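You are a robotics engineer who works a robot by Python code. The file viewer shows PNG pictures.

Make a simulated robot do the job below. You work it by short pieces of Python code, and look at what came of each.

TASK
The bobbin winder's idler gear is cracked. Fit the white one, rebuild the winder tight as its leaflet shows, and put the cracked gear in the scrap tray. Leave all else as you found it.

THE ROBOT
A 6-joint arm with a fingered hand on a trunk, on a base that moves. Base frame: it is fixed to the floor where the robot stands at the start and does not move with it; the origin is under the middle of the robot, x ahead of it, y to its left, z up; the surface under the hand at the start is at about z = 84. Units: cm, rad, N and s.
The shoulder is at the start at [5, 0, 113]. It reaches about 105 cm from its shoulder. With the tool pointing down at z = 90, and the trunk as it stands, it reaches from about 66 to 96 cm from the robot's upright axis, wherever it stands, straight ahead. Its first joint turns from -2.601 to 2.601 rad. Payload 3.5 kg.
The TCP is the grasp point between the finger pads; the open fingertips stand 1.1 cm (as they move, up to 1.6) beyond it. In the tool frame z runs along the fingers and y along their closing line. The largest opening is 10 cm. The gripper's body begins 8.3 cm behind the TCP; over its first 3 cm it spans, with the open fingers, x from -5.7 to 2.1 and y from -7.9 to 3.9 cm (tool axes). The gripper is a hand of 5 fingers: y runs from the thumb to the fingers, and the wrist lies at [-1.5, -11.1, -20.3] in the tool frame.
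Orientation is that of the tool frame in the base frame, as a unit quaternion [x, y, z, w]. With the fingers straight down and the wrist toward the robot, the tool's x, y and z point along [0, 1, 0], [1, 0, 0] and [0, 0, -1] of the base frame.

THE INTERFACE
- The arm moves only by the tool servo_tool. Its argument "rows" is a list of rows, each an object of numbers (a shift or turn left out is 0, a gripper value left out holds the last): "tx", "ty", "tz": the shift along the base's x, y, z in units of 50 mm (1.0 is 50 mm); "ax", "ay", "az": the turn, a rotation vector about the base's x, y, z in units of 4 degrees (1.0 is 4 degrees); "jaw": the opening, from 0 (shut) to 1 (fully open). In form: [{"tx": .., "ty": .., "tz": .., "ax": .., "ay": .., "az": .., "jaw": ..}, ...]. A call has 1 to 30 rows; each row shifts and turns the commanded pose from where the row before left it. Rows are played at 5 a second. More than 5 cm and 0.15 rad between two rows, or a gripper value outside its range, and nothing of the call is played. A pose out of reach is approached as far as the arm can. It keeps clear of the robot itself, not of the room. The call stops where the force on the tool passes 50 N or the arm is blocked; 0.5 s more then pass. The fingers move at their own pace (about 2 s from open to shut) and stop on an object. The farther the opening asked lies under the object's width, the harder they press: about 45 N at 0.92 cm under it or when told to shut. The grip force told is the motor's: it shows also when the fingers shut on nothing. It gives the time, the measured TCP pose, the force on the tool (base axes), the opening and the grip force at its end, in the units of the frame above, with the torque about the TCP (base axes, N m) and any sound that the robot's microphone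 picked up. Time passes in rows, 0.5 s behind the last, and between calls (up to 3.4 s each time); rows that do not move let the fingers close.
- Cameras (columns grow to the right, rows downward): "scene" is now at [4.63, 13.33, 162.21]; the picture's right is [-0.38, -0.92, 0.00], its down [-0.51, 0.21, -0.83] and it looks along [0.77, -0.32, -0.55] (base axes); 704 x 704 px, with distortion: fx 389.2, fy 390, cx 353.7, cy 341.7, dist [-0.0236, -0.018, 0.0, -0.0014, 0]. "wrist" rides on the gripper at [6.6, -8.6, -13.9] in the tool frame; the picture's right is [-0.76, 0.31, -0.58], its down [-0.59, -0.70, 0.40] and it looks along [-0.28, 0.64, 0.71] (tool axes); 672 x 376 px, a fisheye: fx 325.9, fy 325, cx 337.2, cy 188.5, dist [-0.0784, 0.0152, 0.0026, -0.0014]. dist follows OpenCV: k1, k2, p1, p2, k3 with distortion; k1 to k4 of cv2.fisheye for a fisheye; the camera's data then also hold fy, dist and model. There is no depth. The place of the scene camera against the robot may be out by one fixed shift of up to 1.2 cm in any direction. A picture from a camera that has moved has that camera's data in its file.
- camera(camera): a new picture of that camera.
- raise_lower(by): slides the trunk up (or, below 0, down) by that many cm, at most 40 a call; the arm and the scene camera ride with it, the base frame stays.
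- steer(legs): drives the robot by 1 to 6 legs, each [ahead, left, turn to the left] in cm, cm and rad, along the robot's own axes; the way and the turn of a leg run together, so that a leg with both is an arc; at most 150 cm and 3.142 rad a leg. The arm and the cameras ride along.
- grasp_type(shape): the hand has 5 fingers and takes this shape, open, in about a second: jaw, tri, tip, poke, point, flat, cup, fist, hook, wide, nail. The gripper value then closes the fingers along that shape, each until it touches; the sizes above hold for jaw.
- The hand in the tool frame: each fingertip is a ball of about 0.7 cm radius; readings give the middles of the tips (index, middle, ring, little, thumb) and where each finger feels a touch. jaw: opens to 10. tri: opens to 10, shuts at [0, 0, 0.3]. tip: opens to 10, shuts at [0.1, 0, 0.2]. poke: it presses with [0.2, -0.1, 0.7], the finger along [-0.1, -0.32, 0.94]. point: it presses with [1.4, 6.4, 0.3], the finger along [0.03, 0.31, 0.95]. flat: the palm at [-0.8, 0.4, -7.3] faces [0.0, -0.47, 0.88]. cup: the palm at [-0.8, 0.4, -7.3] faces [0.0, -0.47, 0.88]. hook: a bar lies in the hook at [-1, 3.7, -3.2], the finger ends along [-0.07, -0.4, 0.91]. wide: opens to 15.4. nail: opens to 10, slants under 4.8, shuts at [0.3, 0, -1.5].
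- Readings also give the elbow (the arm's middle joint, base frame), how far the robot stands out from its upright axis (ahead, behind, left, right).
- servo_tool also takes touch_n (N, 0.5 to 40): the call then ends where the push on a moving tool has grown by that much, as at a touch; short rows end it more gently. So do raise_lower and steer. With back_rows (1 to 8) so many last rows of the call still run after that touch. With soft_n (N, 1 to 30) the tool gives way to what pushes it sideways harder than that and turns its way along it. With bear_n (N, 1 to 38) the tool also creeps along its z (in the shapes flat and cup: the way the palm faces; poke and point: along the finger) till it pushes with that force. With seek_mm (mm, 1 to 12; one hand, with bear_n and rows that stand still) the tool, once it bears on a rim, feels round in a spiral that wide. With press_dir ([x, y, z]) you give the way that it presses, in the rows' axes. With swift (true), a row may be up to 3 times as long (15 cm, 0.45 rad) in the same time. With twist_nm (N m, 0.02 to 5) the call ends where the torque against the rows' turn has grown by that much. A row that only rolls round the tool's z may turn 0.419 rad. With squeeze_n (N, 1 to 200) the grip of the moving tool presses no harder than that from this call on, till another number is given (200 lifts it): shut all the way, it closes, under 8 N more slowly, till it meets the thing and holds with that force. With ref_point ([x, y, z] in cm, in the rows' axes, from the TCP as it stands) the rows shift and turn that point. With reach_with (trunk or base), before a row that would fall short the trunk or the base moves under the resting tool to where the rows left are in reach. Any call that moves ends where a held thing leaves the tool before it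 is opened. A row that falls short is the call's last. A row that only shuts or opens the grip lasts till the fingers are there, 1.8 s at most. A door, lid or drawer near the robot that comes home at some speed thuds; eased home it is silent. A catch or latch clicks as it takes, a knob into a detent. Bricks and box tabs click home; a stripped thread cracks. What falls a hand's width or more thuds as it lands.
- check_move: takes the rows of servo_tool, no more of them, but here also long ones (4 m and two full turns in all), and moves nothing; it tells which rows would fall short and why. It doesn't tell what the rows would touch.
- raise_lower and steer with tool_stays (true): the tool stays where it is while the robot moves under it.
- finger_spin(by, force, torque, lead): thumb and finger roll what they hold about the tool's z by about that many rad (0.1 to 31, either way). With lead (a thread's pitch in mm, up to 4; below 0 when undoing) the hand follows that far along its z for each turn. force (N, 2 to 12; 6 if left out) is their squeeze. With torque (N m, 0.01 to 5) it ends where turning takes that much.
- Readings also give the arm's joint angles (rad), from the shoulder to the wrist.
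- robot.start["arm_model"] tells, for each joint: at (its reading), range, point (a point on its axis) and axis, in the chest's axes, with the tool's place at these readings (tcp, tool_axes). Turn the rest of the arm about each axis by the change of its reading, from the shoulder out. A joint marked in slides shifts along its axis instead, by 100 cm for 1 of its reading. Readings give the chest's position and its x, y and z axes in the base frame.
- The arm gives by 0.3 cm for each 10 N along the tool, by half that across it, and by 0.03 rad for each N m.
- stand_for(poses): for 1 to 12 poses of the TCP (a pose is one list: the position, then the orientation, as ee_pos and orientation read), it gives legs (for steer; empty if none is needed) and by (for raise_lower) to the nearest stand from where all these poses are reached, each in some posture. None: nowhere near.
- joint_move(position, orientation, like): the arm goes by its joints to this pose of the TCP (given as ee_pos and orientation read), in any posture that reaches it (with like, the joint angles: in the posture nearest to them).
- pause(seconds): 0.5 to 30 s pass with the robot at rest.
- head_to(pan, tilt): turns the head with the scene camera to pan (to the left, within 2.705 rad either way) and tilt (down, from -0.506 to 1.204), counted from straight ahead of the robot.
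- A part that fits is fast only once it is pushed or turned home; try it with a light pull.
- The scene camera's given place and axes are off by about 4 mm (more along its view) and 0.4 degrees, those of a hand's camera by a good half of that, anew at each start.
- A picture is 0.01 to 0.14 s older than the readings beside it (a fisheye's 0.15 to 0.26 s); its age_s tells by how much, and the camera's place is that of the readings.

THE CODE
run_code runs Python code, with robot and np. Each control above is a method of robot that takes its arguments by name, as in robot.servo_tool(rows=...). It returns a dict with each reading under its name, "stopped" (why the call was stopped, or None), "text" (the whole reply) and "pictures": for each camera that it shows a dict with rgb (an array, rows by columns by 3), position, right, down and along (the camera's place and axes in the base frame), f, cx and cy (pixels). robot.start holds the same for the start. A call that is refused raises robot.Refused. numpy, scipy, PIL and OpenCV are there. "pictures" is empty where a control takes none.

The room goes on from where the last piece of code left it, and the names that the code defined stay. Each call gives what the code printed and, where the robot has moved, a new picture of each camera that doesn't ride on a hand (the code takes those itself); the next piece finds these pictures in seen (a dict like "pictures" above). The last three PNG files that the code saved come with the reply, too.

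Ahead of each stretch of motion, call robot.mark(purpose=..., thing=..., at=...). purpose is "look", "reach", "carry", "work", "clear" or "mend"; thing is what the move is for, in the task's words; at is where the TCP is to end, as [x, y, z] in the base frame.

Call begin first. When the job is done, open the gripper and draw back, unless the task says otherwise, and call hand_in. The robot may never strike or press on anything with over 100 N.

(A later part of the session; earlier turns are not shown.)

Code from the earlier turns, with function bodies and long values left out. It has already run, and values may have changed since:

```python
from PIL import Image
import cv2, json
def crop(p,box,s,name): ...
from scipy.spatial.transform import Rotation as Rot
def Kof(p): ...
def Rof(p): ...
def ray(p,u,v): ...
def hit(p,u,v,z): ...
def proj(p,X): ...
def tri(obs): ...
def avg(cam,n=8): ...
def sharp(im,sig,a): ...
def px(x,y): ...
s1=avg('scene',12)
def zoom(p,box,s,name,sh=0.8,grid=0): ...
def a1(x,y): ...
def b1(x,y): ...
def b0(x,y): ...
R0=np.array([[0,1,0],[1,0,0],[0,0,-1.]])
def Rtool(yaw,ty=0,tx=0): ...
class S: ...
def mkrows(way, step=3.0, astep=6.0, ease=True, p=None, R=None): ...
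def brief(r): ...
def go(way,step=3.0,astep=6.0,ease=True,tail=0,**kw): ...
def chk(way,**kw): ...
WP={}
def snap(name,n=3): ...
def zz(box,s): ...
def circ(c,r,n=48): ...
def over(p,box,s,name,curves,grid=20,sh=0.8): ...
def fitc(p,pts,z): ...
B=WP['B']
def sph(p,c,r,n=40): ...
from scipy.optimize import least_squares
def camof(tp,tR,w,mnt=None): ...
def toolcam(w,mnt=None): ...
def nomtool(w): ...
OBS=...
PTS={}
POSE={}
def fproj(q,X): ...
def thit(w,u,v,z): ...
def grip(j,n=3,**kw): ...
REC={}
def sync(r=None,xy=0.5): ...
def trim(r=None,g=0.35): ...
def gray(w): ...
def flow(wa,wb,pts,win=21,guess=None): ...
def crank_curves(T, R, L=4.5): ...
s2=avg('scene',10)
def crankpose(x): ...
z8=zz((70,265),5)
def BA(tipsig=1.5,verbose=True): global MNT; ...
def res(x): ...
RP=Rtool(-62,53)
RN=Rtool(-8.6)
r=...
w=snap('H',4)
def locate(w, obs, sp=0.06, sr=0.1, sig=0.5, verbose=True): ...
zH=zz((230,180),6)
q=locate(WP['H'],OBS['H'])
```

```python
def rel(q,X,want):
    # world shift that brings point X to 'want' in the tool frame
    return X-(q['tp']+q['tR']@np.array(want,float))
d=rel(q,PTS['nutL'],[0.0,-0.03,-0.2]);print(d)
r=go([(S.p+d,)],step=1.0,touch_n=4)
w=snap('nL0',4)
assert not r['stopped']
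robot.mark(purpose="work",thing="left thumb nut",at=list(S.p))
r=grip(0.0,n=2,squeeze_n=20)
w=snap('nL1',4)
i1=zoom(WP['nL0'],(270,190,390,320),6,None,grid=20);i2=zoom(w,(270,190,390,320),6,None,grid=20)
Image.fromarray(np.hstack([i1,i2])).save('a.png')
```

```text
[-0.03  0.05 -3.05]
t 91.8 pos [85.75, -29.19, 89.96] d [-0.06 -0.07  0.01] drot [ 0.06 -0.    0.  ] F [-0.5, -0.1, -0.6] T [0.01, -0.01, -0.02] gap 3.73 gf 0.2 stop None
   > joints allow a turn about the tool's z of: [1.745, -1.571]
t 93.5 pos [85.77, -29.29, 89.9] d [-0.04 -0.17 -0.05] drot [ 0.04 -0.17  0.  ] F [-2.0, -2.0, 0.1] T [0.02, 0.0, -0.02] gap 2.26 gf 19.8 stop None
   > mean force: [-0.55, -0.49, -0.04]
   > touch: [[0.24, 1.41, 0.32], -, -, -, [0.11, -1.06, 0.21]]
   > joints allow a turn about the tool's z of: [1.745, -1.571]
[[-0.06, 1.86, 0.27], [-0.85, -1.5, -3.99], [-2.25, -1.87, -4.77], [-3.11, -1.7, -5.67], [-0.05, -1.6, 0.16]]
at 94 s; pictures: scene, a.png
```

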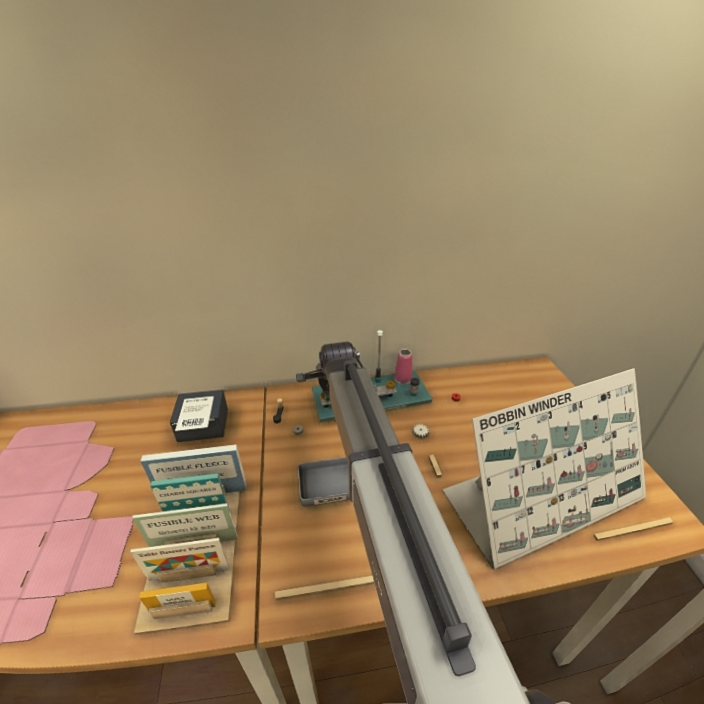

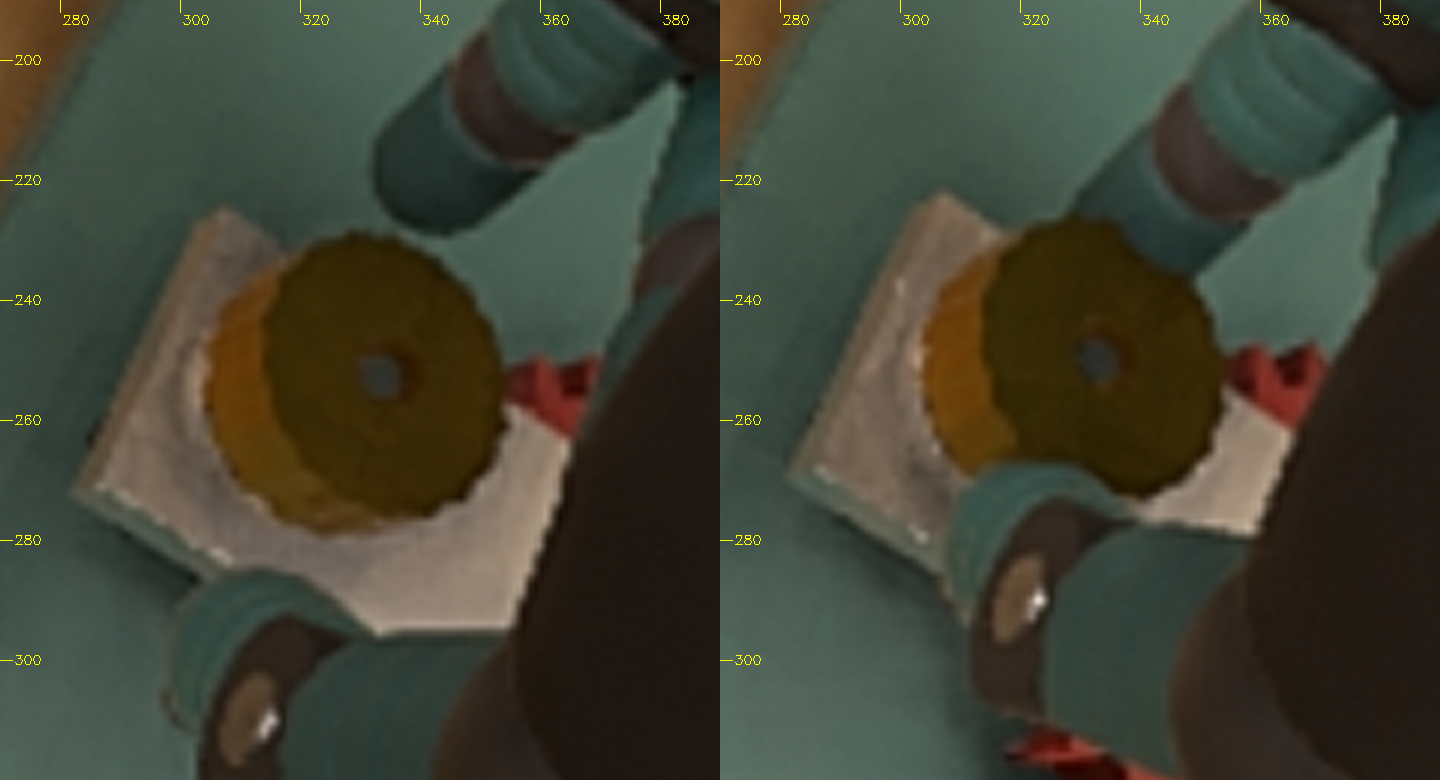

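```python
REC['nutL']=(S.p.copy(),S.R.copy())
def Rz(a): return Rot.from_euler('z',a,degrees=True).as_matrix()
pk=0
for i in range(6):
    r=go([(S.p,Rz(3)@S.R)],ease=False)
    tz=-r['wrist_torque'][2]
    if tz<pk-0.05 or (i>=3 and tz<0.04): break
    pk=max(pk,tz)
print(r['fingertips'])
w=snap('nL2',4)
i1=zoom(WP['nL1'],(270,190,390,320),6,None,grid=20);i2=zoom(w,(270,190,390,320),6,None,grid=20)
Image.fromarray(np.hstack([i1,i2])).save('a.png')
```

```text
t 94.2 pos [85.78, -29.26, 89.91] d [-0.03 -0.14 -0.04] drot [-0.2  -0.23 -0.08] F [-0.9, -3.5, -0.4] T [-0.01, -0.07, 0.01] gap 2.18 gf 20.2 stop None
   > touch: [[0.07, 1.43, 0.31], -, -, -, [0.1, -1.16, 0.22]]
   > joints allow a turn about the tool's z of: [1.745, -1.396]
t 94.8 pos [85.7, -29.18, 89.8] d [-0.11 -0.06 -0.15] drot [-0.19 -0.24  0.01] F [-3.1, -1.8, 0.6] T [-0.02, -0.01, 0.0] gap 2.18 gf 20.1 stop None
   > touch: [[-0.09, 1.32, 0.29], -, -, -, [0.03, -1.1, 0.22]]
   > joints allow a turn about the tool's z of: [1.92, -1.396]
t 95.3 pos [85.71, -29.22, 89.81] d [-0.1  -0.1  -0.14] drot [-0.19 -0.08 -0.08] F [-2.2, -1.8, -0.5] T [-0.03, 0.0, 0.01] gap 2.19 gf 19.8 stop None
   > touch: [[0.0, 1.44, 0.36], -, -, -, [0.03, -1.17, 0.21]]
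   > joints allow a turn about the tool's z of: [1.92, -1.396]
t 95.8 pos [85.8, -29.21, 89.99] d [-0.01 -0.09  0.04] drot [-0.18 -0.24  0.16] F [-2.6, -1.0, 0.6] T [0.01, -0.02, 0.02] gap 2.19 gf 20.3 stop None
   > touch: [[0.0, 1.29, 0.33], -, -, -, [0.18, -1.1, 0.35]]
   > joints allow a turn about the tool's z of: [1.92, -1.396]
[[0.05, 1.72, 0.34], [-0.79, -1.59, -4.86], [-2.29, -2.07, -5.47], [-3.17, -1.73, -6.3], [0.09, -1.56, 0.35]]
at 96 s; pictures: scene, a.png
```

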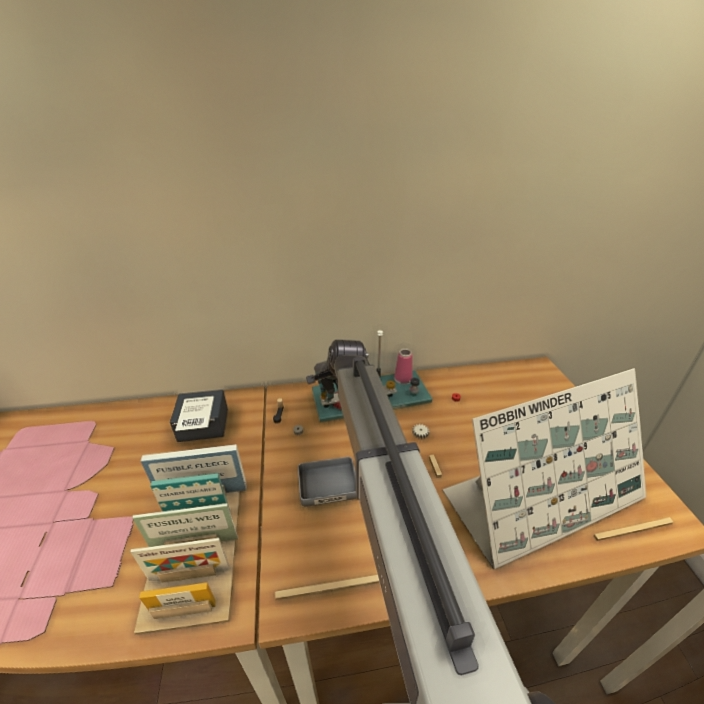

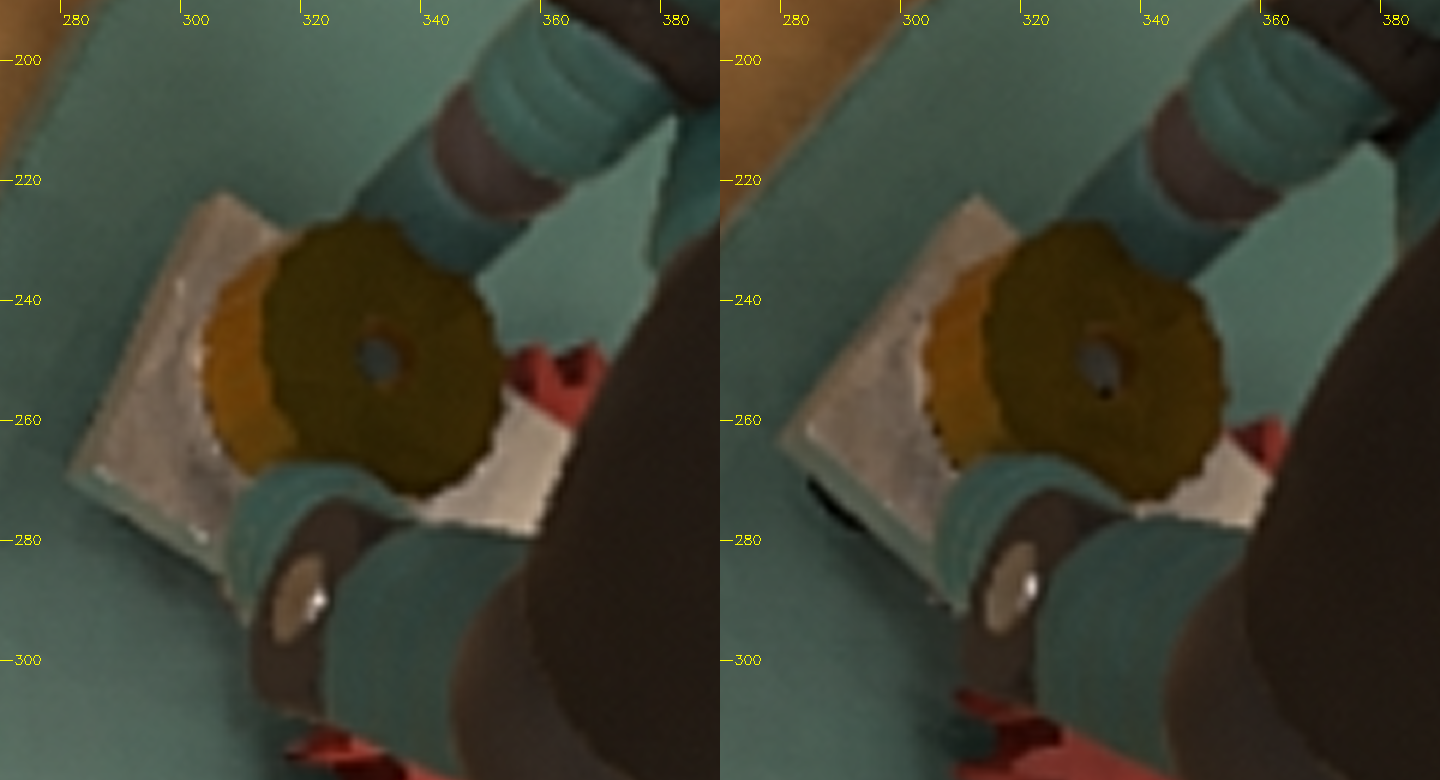

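```python
r=robot.finger_spin(by=-6.28,lead=-1.0,force=6); S.last=r; brief(r); print(r['text'])
w=snap('nL3',4)
i1=zoom(WP['nL2'],(270,190,390,320),6,None,grid=20);i2=zoom(w,(270,190,390,320),6,None,grid=20)
Image.fromarray(np.hstack([i1,i2])).save('a.png')
```

```text
t 158.2 pos [85.1, -29.02, 90.23] d [-0.71  0.1   0.28] drot [ 0.31 -0.38 60.47] F [-0.3, 0.7, -0.5] T [-0.01, 0.02, 0.0] gap 3.22 gf 0.0 stop None
   > mean force: [-0.82, 0.38, 0.43]
   > fingers rolled: -6.021
   > strokes: 6
time: 158.2
ee_pos: [85.1, -29.02, 90.23]
orientation: [0.226, 0.974, 0.004, 0.001]
force: [-0.3, 0.7, -0.5]
mean force: [-0.82, 0.38, 0.43]
wrist_torque: [-0.01, 0.02, 0.0]
finger_gap: 3.22
grip_force: 0.0
shape: tip
fingertips: [[0.01, 2.32, 0.5], [-0.79, -1.17, -3.32], [-2.23, -1.72, -4.11], [-3.32, -1.6, -4.85], [-0.08, -2.47, 0.22]]
joint angles: [0.286, 1.538, 0.0, 0.291, 0.649, -1.438, -1.454]
elbow: [71.85, -37.08, 110.58]
trunk travel left (down, up): [-62.5, 8.5]
robot x, y, heading: [2.43, -17.71, 0.001]
stands out: [89.2, 32.3, 31.0, 31.0]
chest position: [2.43, -18.14, 112.99]
chest axes: [[1.0, 0.0017, 0.0002], [-0.0017, 1.0, -0.0002], [-0.0002, 0.0002, 1.0]]
head pan, tilt: [-0.393, 0.586]
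fingers rolled: -6.021
strokes: 6
at 158 s; pictures: scene, a.png
```

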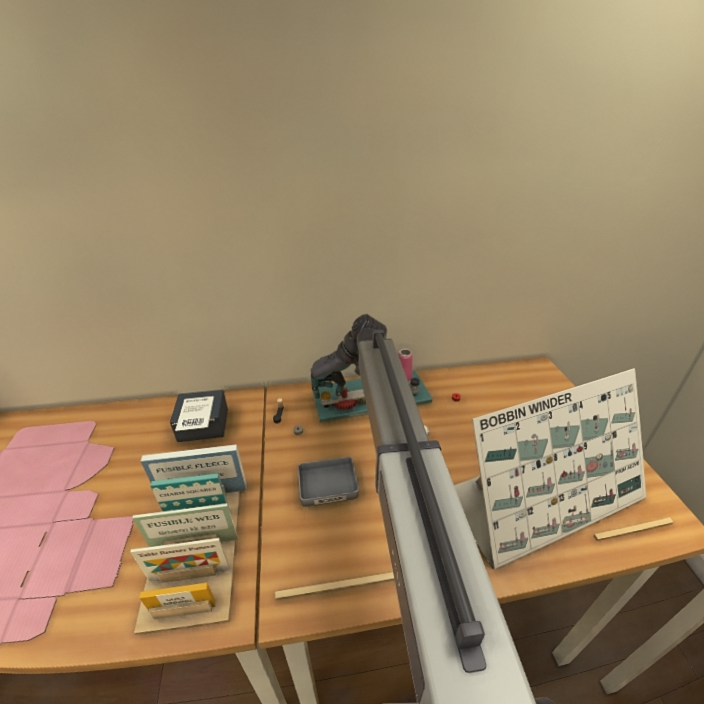

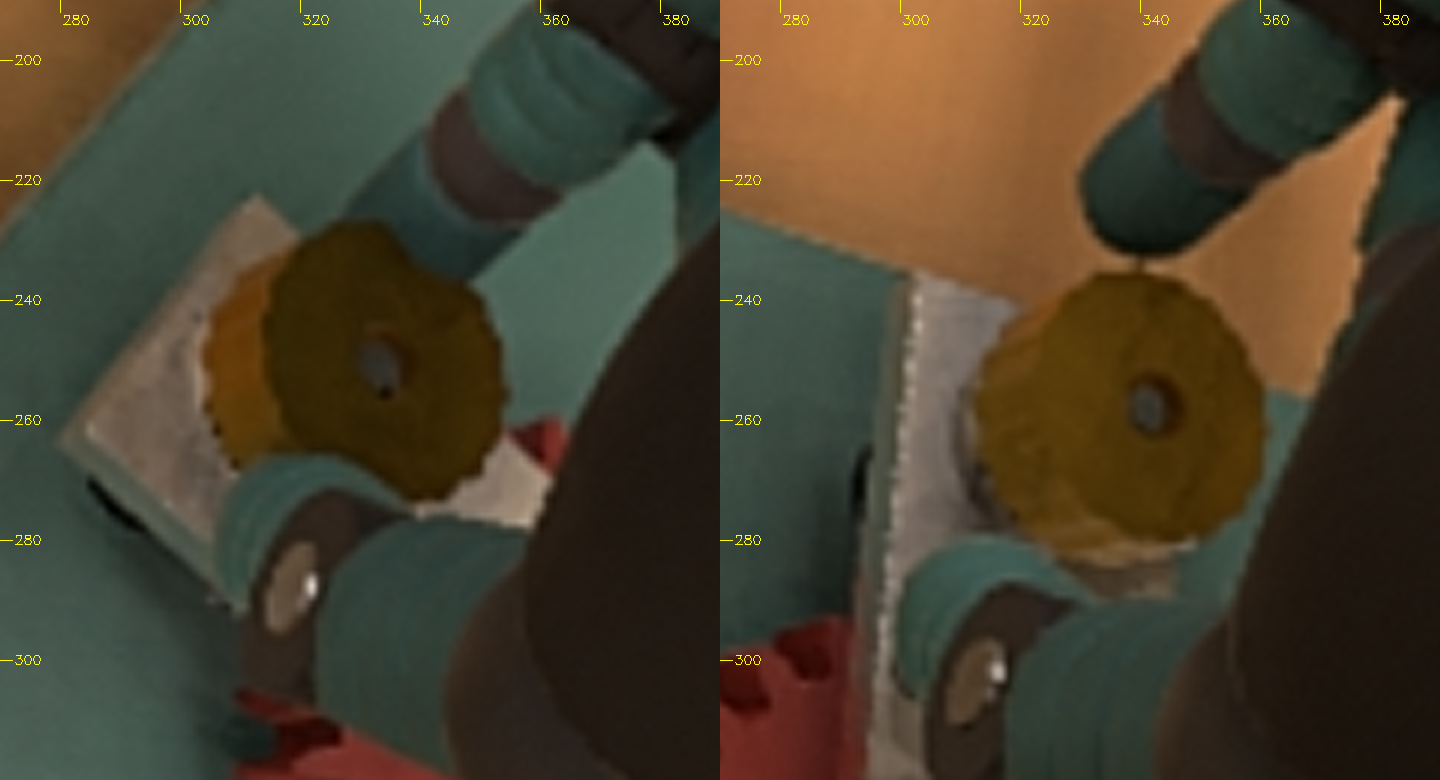

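```python
S.p=np.array(r['ee_pos']);S.R=Rot.from_quat(r['orientation']).as_matrix();S.jaw=0.32
w=snap('nL3',8);w['free']=False
zoom(w,(0,0,672,376),2,'a.png',grid=50)
def bright(im,g=1.0): return np.clip(255*(im/255.)**g,0,255).astype(np.uint8)
i1=zoom(WP['nL0'],(300,222,360,282),12,None,grid=10);i2=zoom(w,(308,228,368,288),12,None,grid=10)
Image.fromarray(bright(np.hstack([i1,i2]),0.65)).save('b.png')
s3=avg('scene',10)
i1=zoom(s2,(310,380,350,420),18,None,grid=10);i2=zoom(s3,(310,380,350,420),18,None,grid=10)
Image.fromarray(np.hstack([i1,i2])).save('c.png')
```

```text
at 158 s; pictures: a.png, b.png, c.png
```

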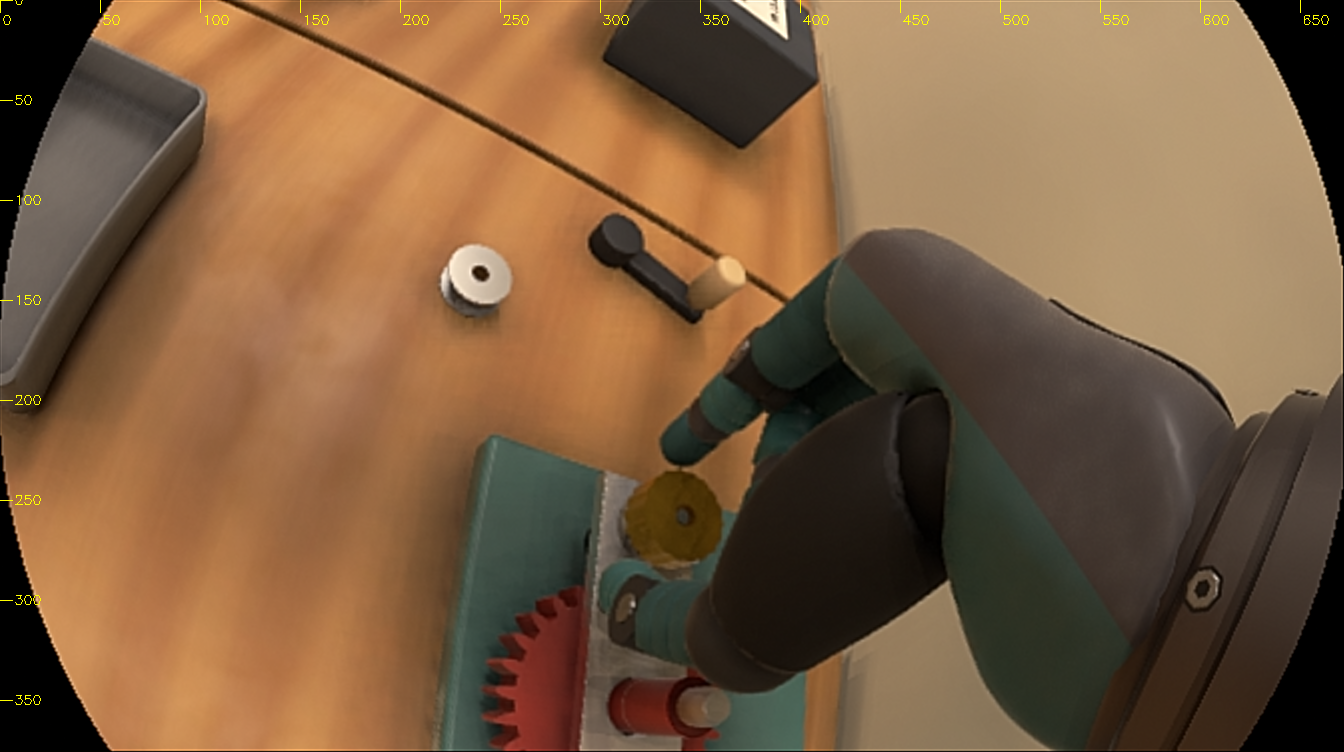

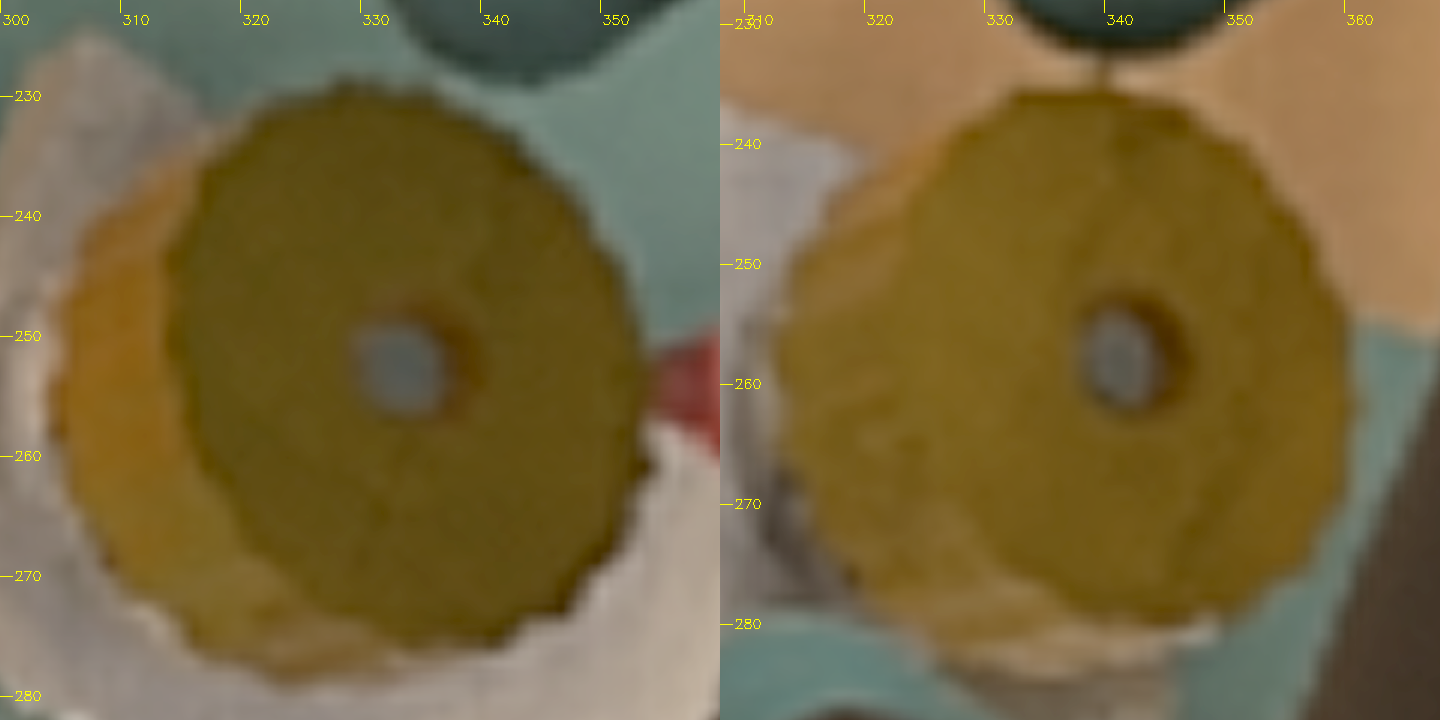

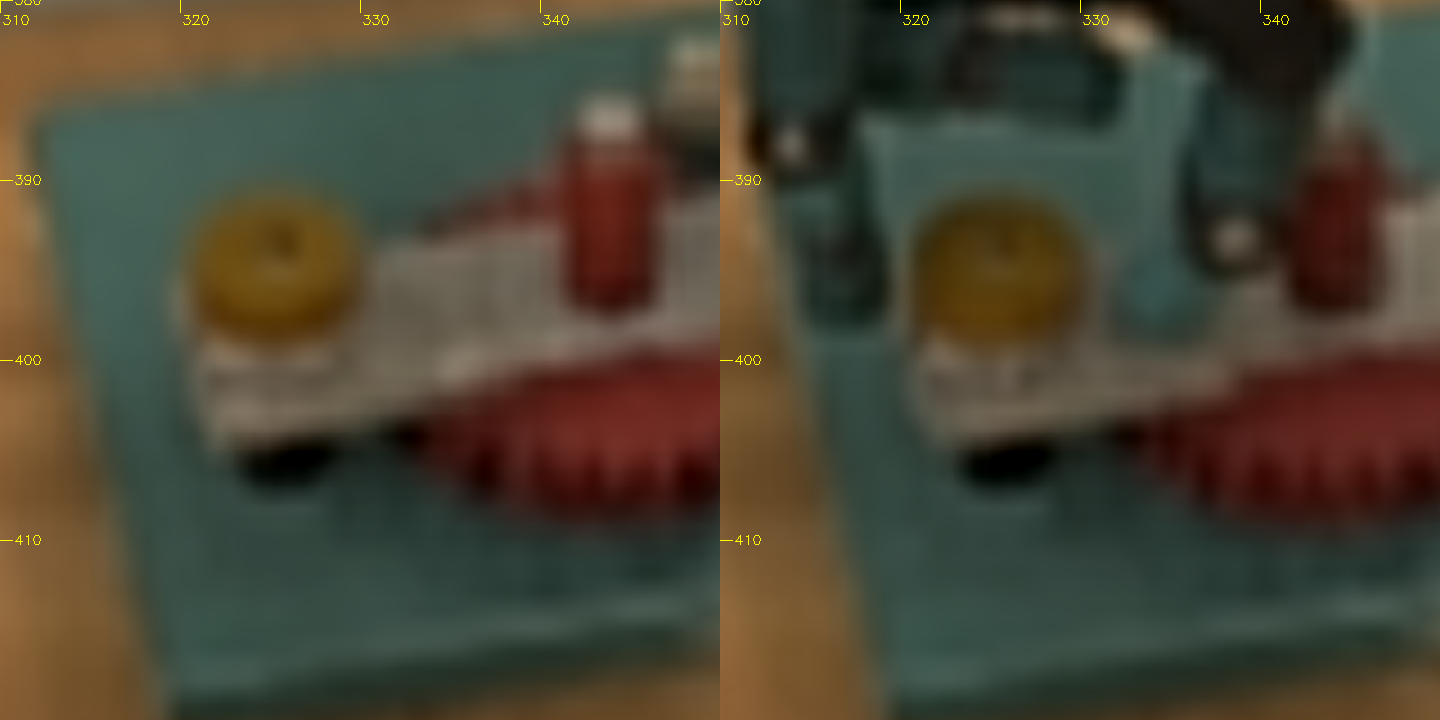

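```python
def topview(q,c,z,half=2.0,n=480,g=0.7):
    # rows: +x up, columns: -y right
    a=np.linspace(half,-half,n);X,Y=np.meshgrid(c[0]+a,c[1]+a,indexing='ij')
    uv=fproj(q,np.stack([X.ravel(),Y.ravel(),np.full(X.size,z)],1)).astype(np.float32)
    im=cv2.remap(q['rgbf'].astype(np.float32),uv[:,0].reshape(n,n),uv[:,1].reshape(n,n),cv2.INTER_CUBIC)
    return bright(sharp(im,6,0.8),g)
ims=[]
for n,uv in (('H',zH(444,508)),('nL0',(334.6,252.7)),('nL1',(334.2,249.5)),('nL2',(334.4,250.2)),('nL3',(342.6,257.4)),('cr8',z8(295,371))):
    q=camof(*nomtool(WP[n]),WP[n]);c=hit(q,*uv,90.1);print(n,c)
    im=topview(q,c,90.1,half=1.7)
    for a in range(0,360,20):
        cv2.circle(im,(int(240+215*np.cos(np.radians(a))),int(240+215*np.sin(np.radians(a)))),2,(255,255,0),-1)
    ims.append(im)
Image.fromarray(np.vstack([np.hstack(ims[:3]),np.hstack(ims[3:])])).save('a.png')
```

```text
H [ 85.82 -29.17  90.1 ]
nL0 [ 85.8  -29.21  90.1 ]
nL1 [ 85.88 -29.19  90.1 ]
nL2 [ 85.96 -29.16  90.1 ]
nL3 [ 85.94 -29.15  90.1 ]
cr8 [ 85.7 -29.1  90.1]
at 158 s; pictures: a.png
```

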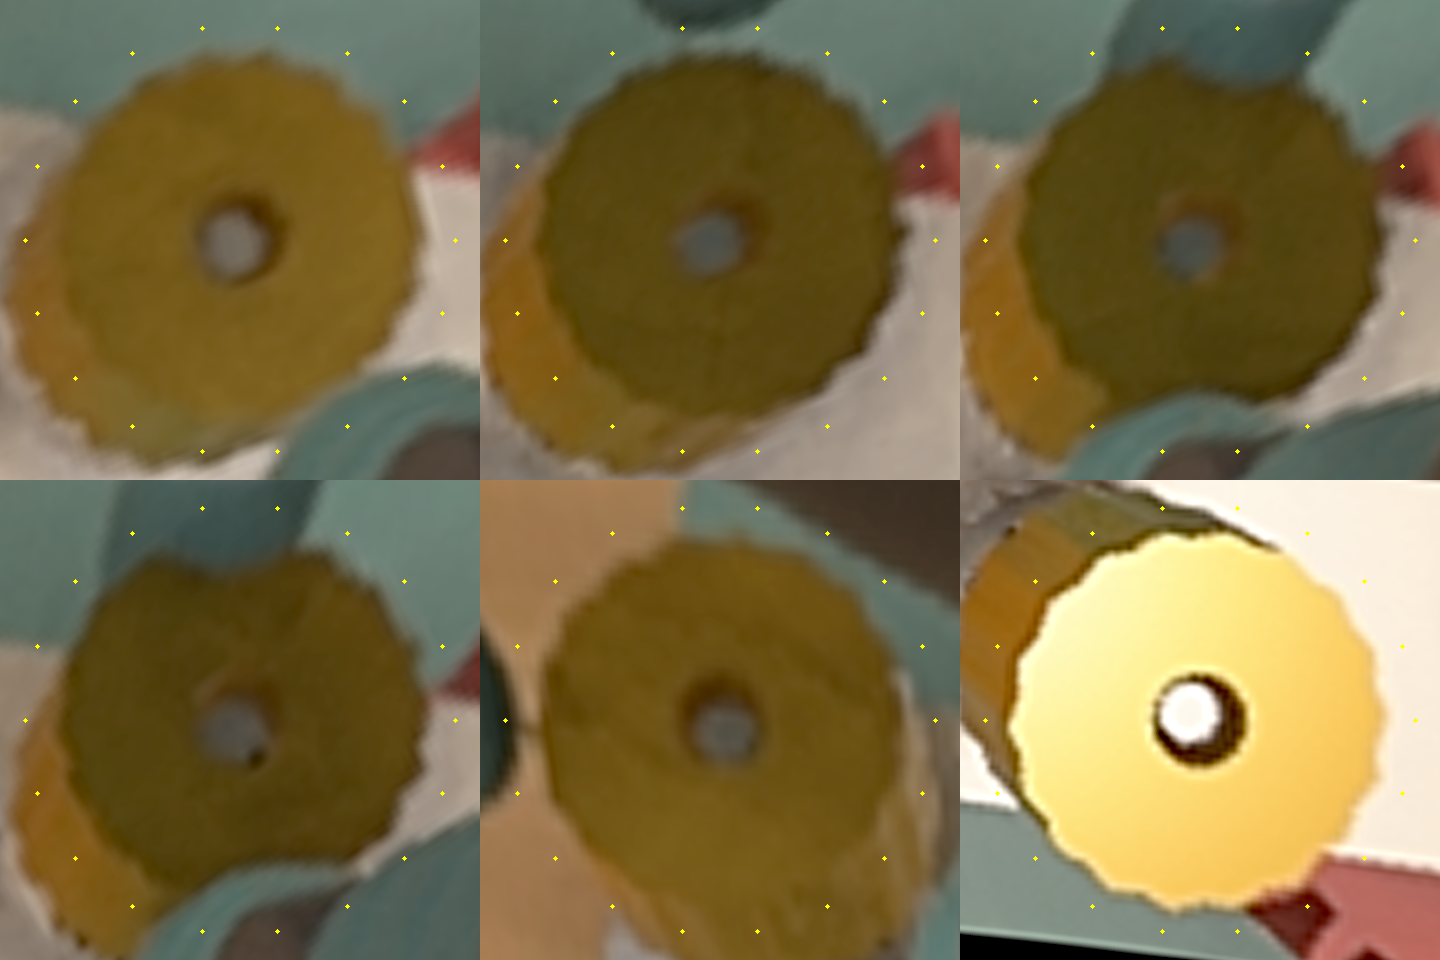

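```python
NL=np.array([85.8,-29.1,90.0])
for y0 in (-110,-125):
    rows=mkrows([(NL,Rtool(a)) for a in (30,-10,-50,-80,y0)],astep=8)[0]
    print(y0,robot.check_move(rows=rows)['text'])
print(robot.check_move(rows=mkrows([(NL,Rtool(75))],astep=8)[0])['text'])
print(S.R, Rot.from_matrix(S.R@R0.T).as_euler('zyx',degrees=True))
```

```text
-110 every row is in reach
fingertips at the last pose, as now bent (base frame): [[85.1, -31.2, 89.6], [85.5, -27.6, 93.4], [84.3, -26.7, 94.2], [83.3, -26.4, 95.0], [86.7, -26.7, 89.8]]
-125 would fall short: row 24, 25 (row 24: joint 3 at its end (1 is at the shoulder); short by 0.1 cm and 0.07 rad; no clear posture reaches the last pose from here; it does with the base 10.0 cm ahead and 0.0 to the left; it does with the tool turned by [0.087, -0.524, 0.0] rad about the base axes; with reach_with the robot looks for a place from which the rows are in reach)
fingertips at the last pose, as now bent (base frame): [[84.5, -30.9, 89.6], [85.9, -27.6, 93.4], [85.0, -26.3, 94.2], [84.1, -25.8, 95.0], [87.3, -27.0, 89.8]]
every row is in reach
fingertips at the last pose, as now bent (base frame): [[86.5, -26.8, 89.6], [86.3, -30.4, 93.4], [87.6, -31.3, 94.2], [88.6, -31.4, 95.0], [85.2, -31.4, 89.8]]
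[[-0.9   0.44  0.  ]
 [ 0.44  0.9   0.01]
 [-0.    0.01 -1.  ]] [63.87 -0.22  0.42]
at 158 s; pictures: scene
```

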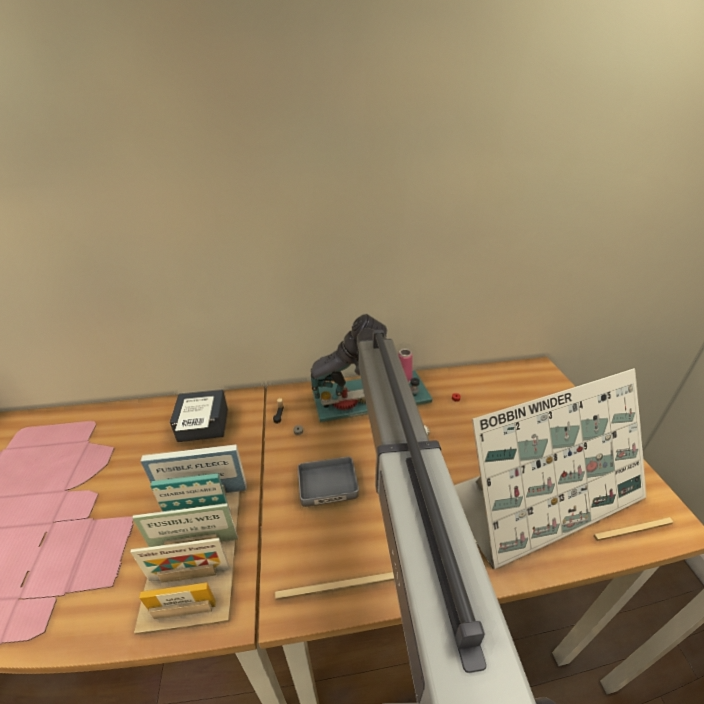

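```python
def yawof(R): return np.degrees(np.arctan2(R[1,1],R[0,1]))
def turn(p,y1,astep=10.0,jaw=None,pre=None,tail=0,**kw):
    # roll about the upright axis to yaw y1 while going to p
    y0=yawof(S.R);n=max(1,int(np.ceil(abs(y1-y0)/30)));p0=S.p.copy()
    way=[(p0+(np.array(p)-p0)*(i+1)/n,Rtool(y0+(y1-y0)*(i+1)/n),jaw) for i in range(n)]
    return go(way,astep=astep,tail=tail,**kw)
NL=np.array([85.8,-29.12,90.0])
r=go([(NL,Rtool(45),0.38)],astep=8); 
r=turn(NL,-95,astep=12); trim()
w=snap('nL4',4)
zoom(w,(230,170,430,350),5,'a.png',grid=20)
```

```text
t 159.4 pos [85.92, -29.1, 90.09] d [0.12 0.02 0.09] drot [-0.13 -0.32 -0.39] F [0.1, 0.1, 0.7] T [0.02, 0.02, 0.02] gap 3.55 gf 0.1 stop None
   > joints allow a turn about the tool's z of: [2.618, -0.524]
t 162.7 pos [85.88, -29.08, 90.13] d [0.08 0.04 0.13] drot [ 0.35  0.21 -0.27] F [0.6, 0.1, 0.3] T [-0.01, 0.01, 0.02] gap 3.55 gf 0.0 stop None
   > joints allow a turn about the tool's z of: [0.175, -2.967]
at 163 s; pictures: scene, a.png
```

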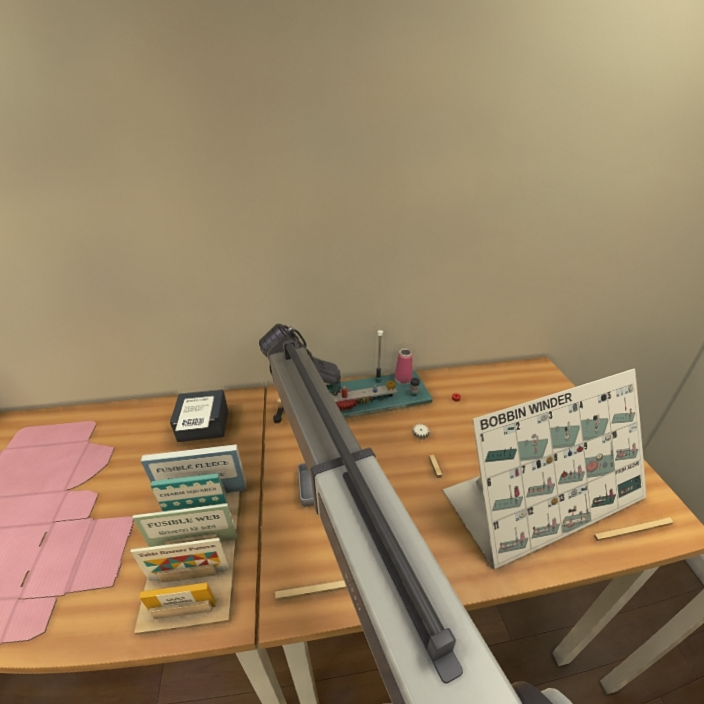

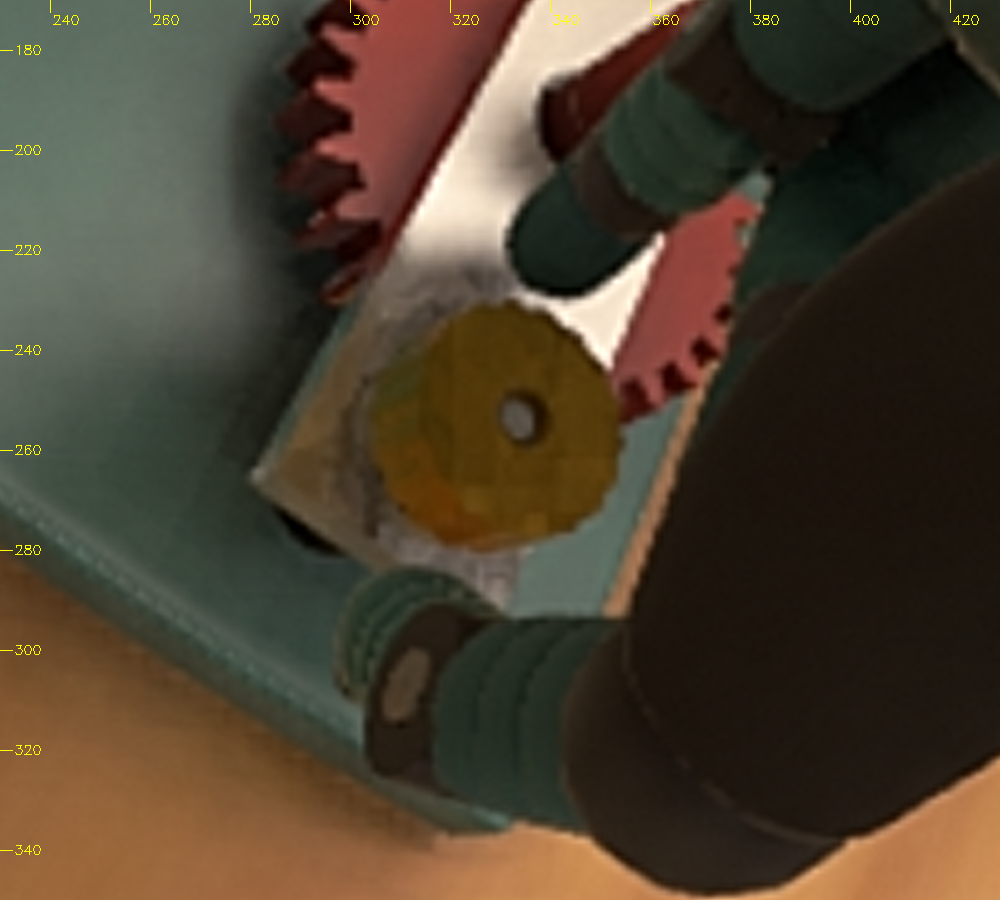

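```python
r=grip(0.0,n=1,squeeze_n=20)
snap('k0',4)
for i,a in enumerate((-86,-77,-68)):
    r=turn(S.p,a,astep=4.5,ease=False); snap('k%d'%(i+1),4)
Image.fromarray(bright(np.vstack([np.hstack([zoom(WP['k%d'%(2*j+i)],(300,220,360,280),11,None) for i in range(2)]) for j in range(2)]),0.7)).save('a.png')
```

```text
t 164.0 pos [85.99, -28.88, 89.94] d [ 0.16  0.23 -0.11] drot [0.12 0.14 0.05] F [9.9, 4.2, 0.2] T [-0.04, 0.04, 0.0] gap 2.66 gf 16.2 stop None
   > mean force: [0.3, 0.52, -0.13]
   > touch: [[0.94, 0.87, 0.28], -, -, -, [-0.1, -1.11, 0.18]]
   > joints allow a turn about the tool's z of: [0.175, -2.967]
[[1.19, 1.1, 0.31], [-0.83, -1.43, -3.69], [-2.29, -1.8, -4.57], [-3.27, -1.69, -5.44], [-0.11, -1.59, 0.19]]
t 165.1 pos [86.28, -29.38, 89.91] d [ 0.45 -0.27 -0.14] drot [ 0.24 -0.22 -0.22] F [11.5, -4.4, -0.6] T [-0.01, -0.03, 0.05] gap 0.0 gf 20.0 stop None
   > joints allow a turn about the tool's z of: [0.349, -2.793]
t 166.0 pos [86.24, -29.4, 89.91] d [ 0.41 -0.29 -0.14] drot [ 0.    0.   -0.14] F [9.7, -3.9, -0.2] T [0.0, -0.03, 0.04] gap 0.0 gf 20.2 stop None
   > joints allow a turn about the tool's z of: [0.524, -2.793]
t 166.9 pos [86.23, -29.35, 89.9] d [ 0.4  -0.24 -0.15] drot [-0.02  0.11  0.01] F [9.6, -3.7, 0.3] T [0.02, -0.03, -0.03] gap 0.0 gf 20.2 stop None
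   > touch: [[0.18, 0.37, 0.02], -, -, -, -]
   > joints allow a turn about the tool's z of: [0.698, -2.618]
at 167 s; pictures: scene, a.png
```

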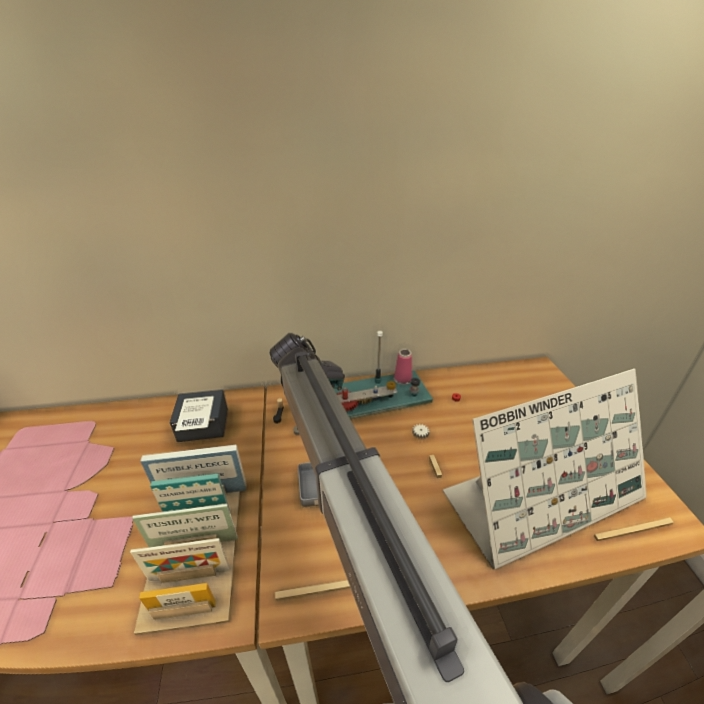

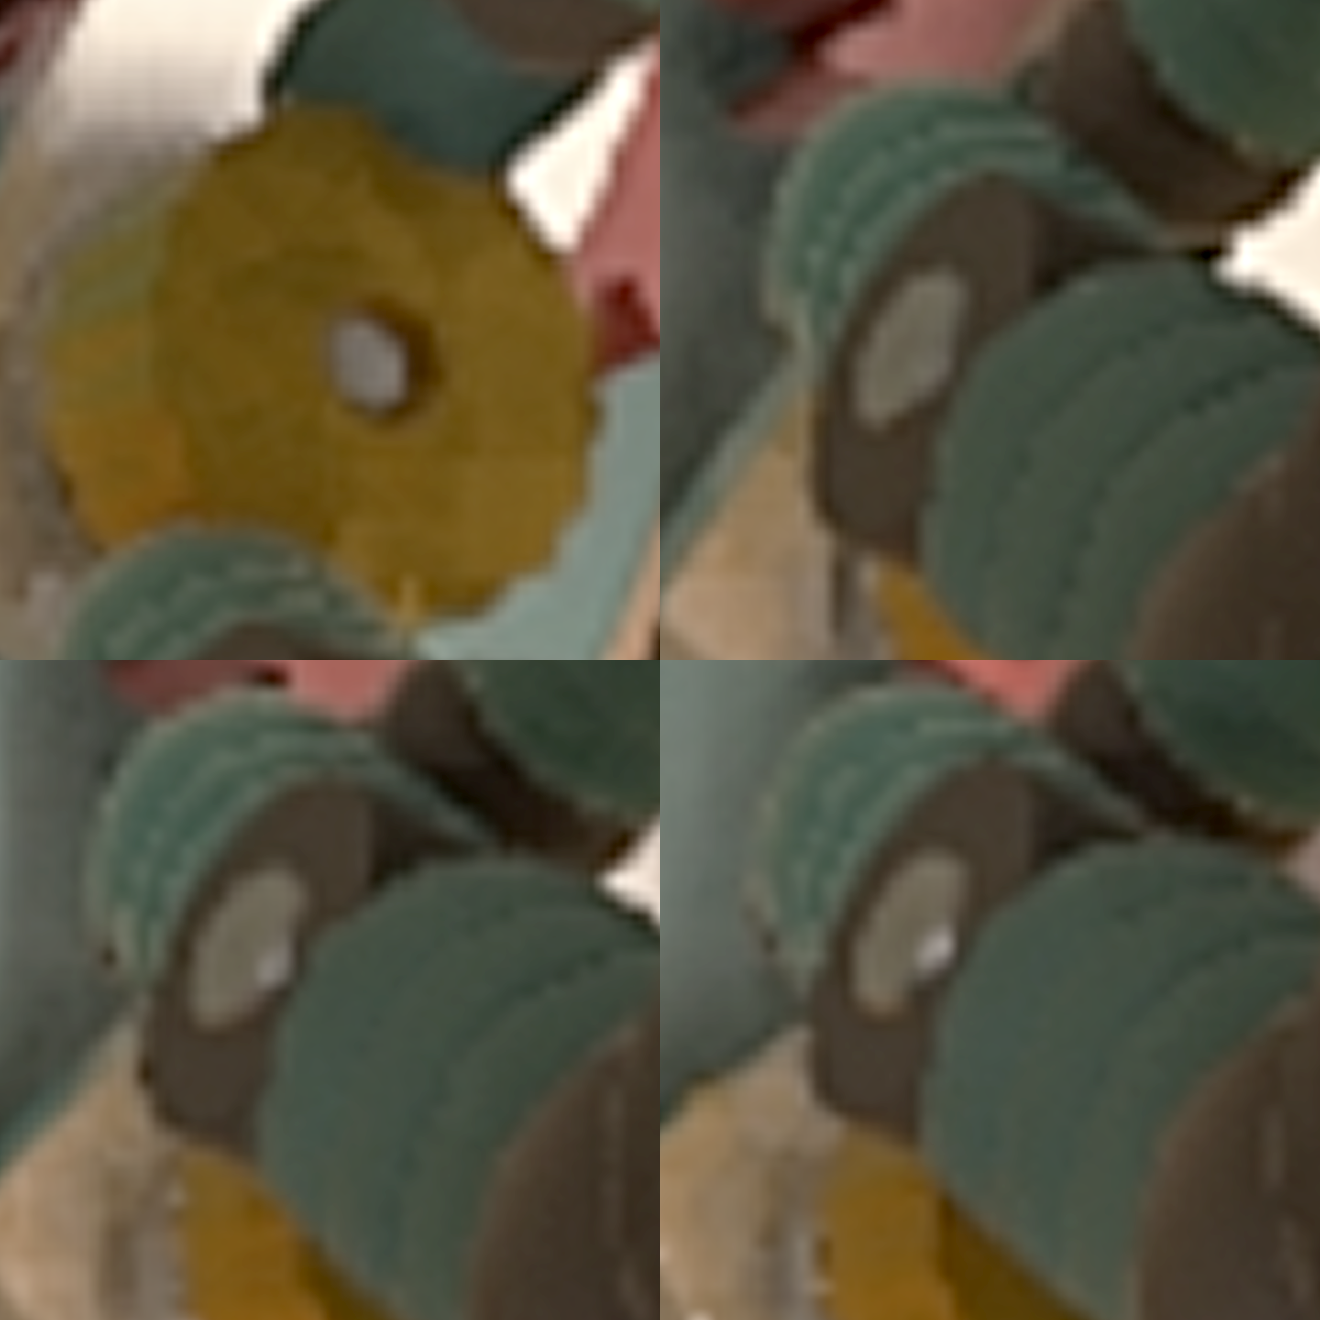

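```python
robot.mark(purpose="mend",thing="left thumb nut",at=list(S.p))
r=grip(0.38,n=1)
w=snap('k4',4)
zoom(w,(230,170,430,350),5,'a.png',grid=20)
```

```text
t 169.7 pos [86.37, -29.15, 90.07] d [ 0.54 -0.04  0.02] drot [-0.13  0.09 -0.21] F [0.0, 0.7, -0.6] T [0.0, -0.04, -0.03] gap 3.86 gf 0.1 stop None
   > mean force: [1.22, -0.87, 0.25]
   > joints allow a turn about the tool's z of: [0.698, -2.443]
[[0.0, 2.61, 0.39], [-0.77, -1.22, -3.29], [-2.41, -1.71, -4.08], [-3.32, -1.6, -4.76], [0.02, -2.67, 0.26]]
at 170 s; pictures: scene, a.png
```

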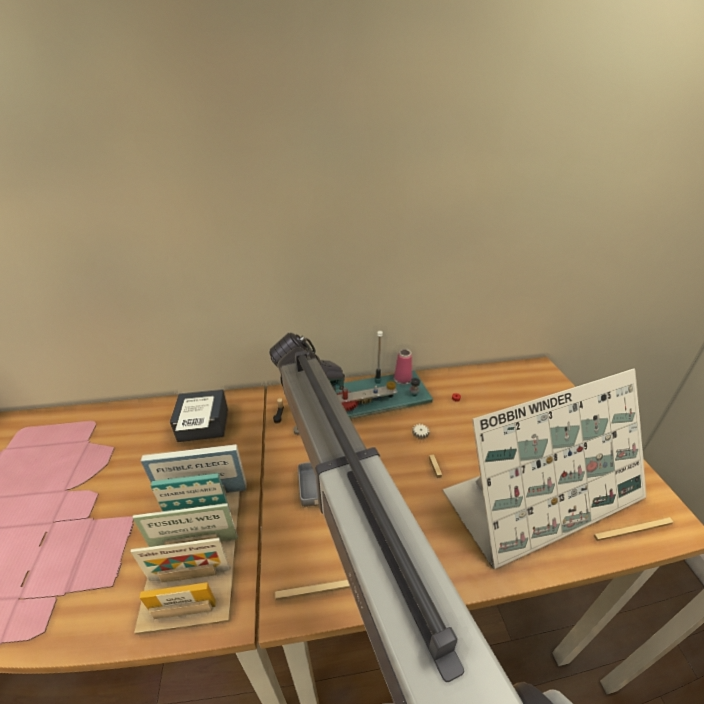

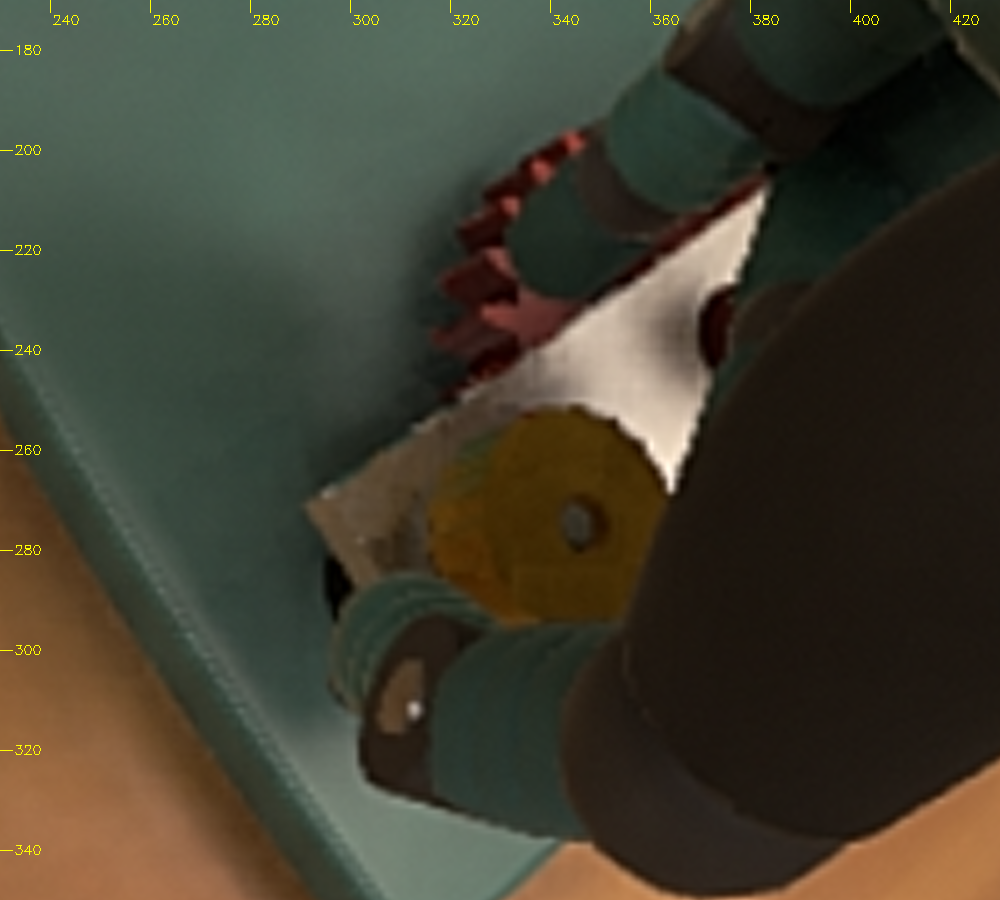

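```python
print(thit(w,347,274.7,-0.05), thit(w,334.7,253,-0.1))
q=camof(*nomtool({**w,'free':False}),w);print(hit(q,347,274.7,90.12),q['tp'])
s4=avg('scene',10)
pts=np.array([[430,399],[414.5,381],[405,352],[390,383],[380,331],[456,396],[420.5,429.5],[360,412],[345,403],[198,410]])
print(flow(s1,s4,pts,win=13)-pts)
i1=zoom(s1,(300,340,440,430),10,None,grid=10);i2=zoom(s4,(300,340,440,430),10,None,grid=10)
Image.fromarray(np.vstack([i1[250:],i2[250:]])).save('a.png')
zoom(w,(0,0,672,376),2,'b.png',grid=50)
```

```text
[-1.28 -0.68 -0.05] [-0.11 -0.   -0.1 ]
[ 84.95 -29.08  90.12] [ 86.4  -29.23  90.08]
[[ 0.55 -0.14]
 [ 0.34  0.1 ]
 [-0.58  0.03]
 [ 0.26  0.5 ]
 [-0.19  0.54]
 [ 0.21 -0.08]
 [ 0.13 -0.06]
 [ 3.36  1.46]
 [ 0.67  1.68]
 [-0.24 -0.1 ]]
at 170 s; pictures: a.png, b.png
```

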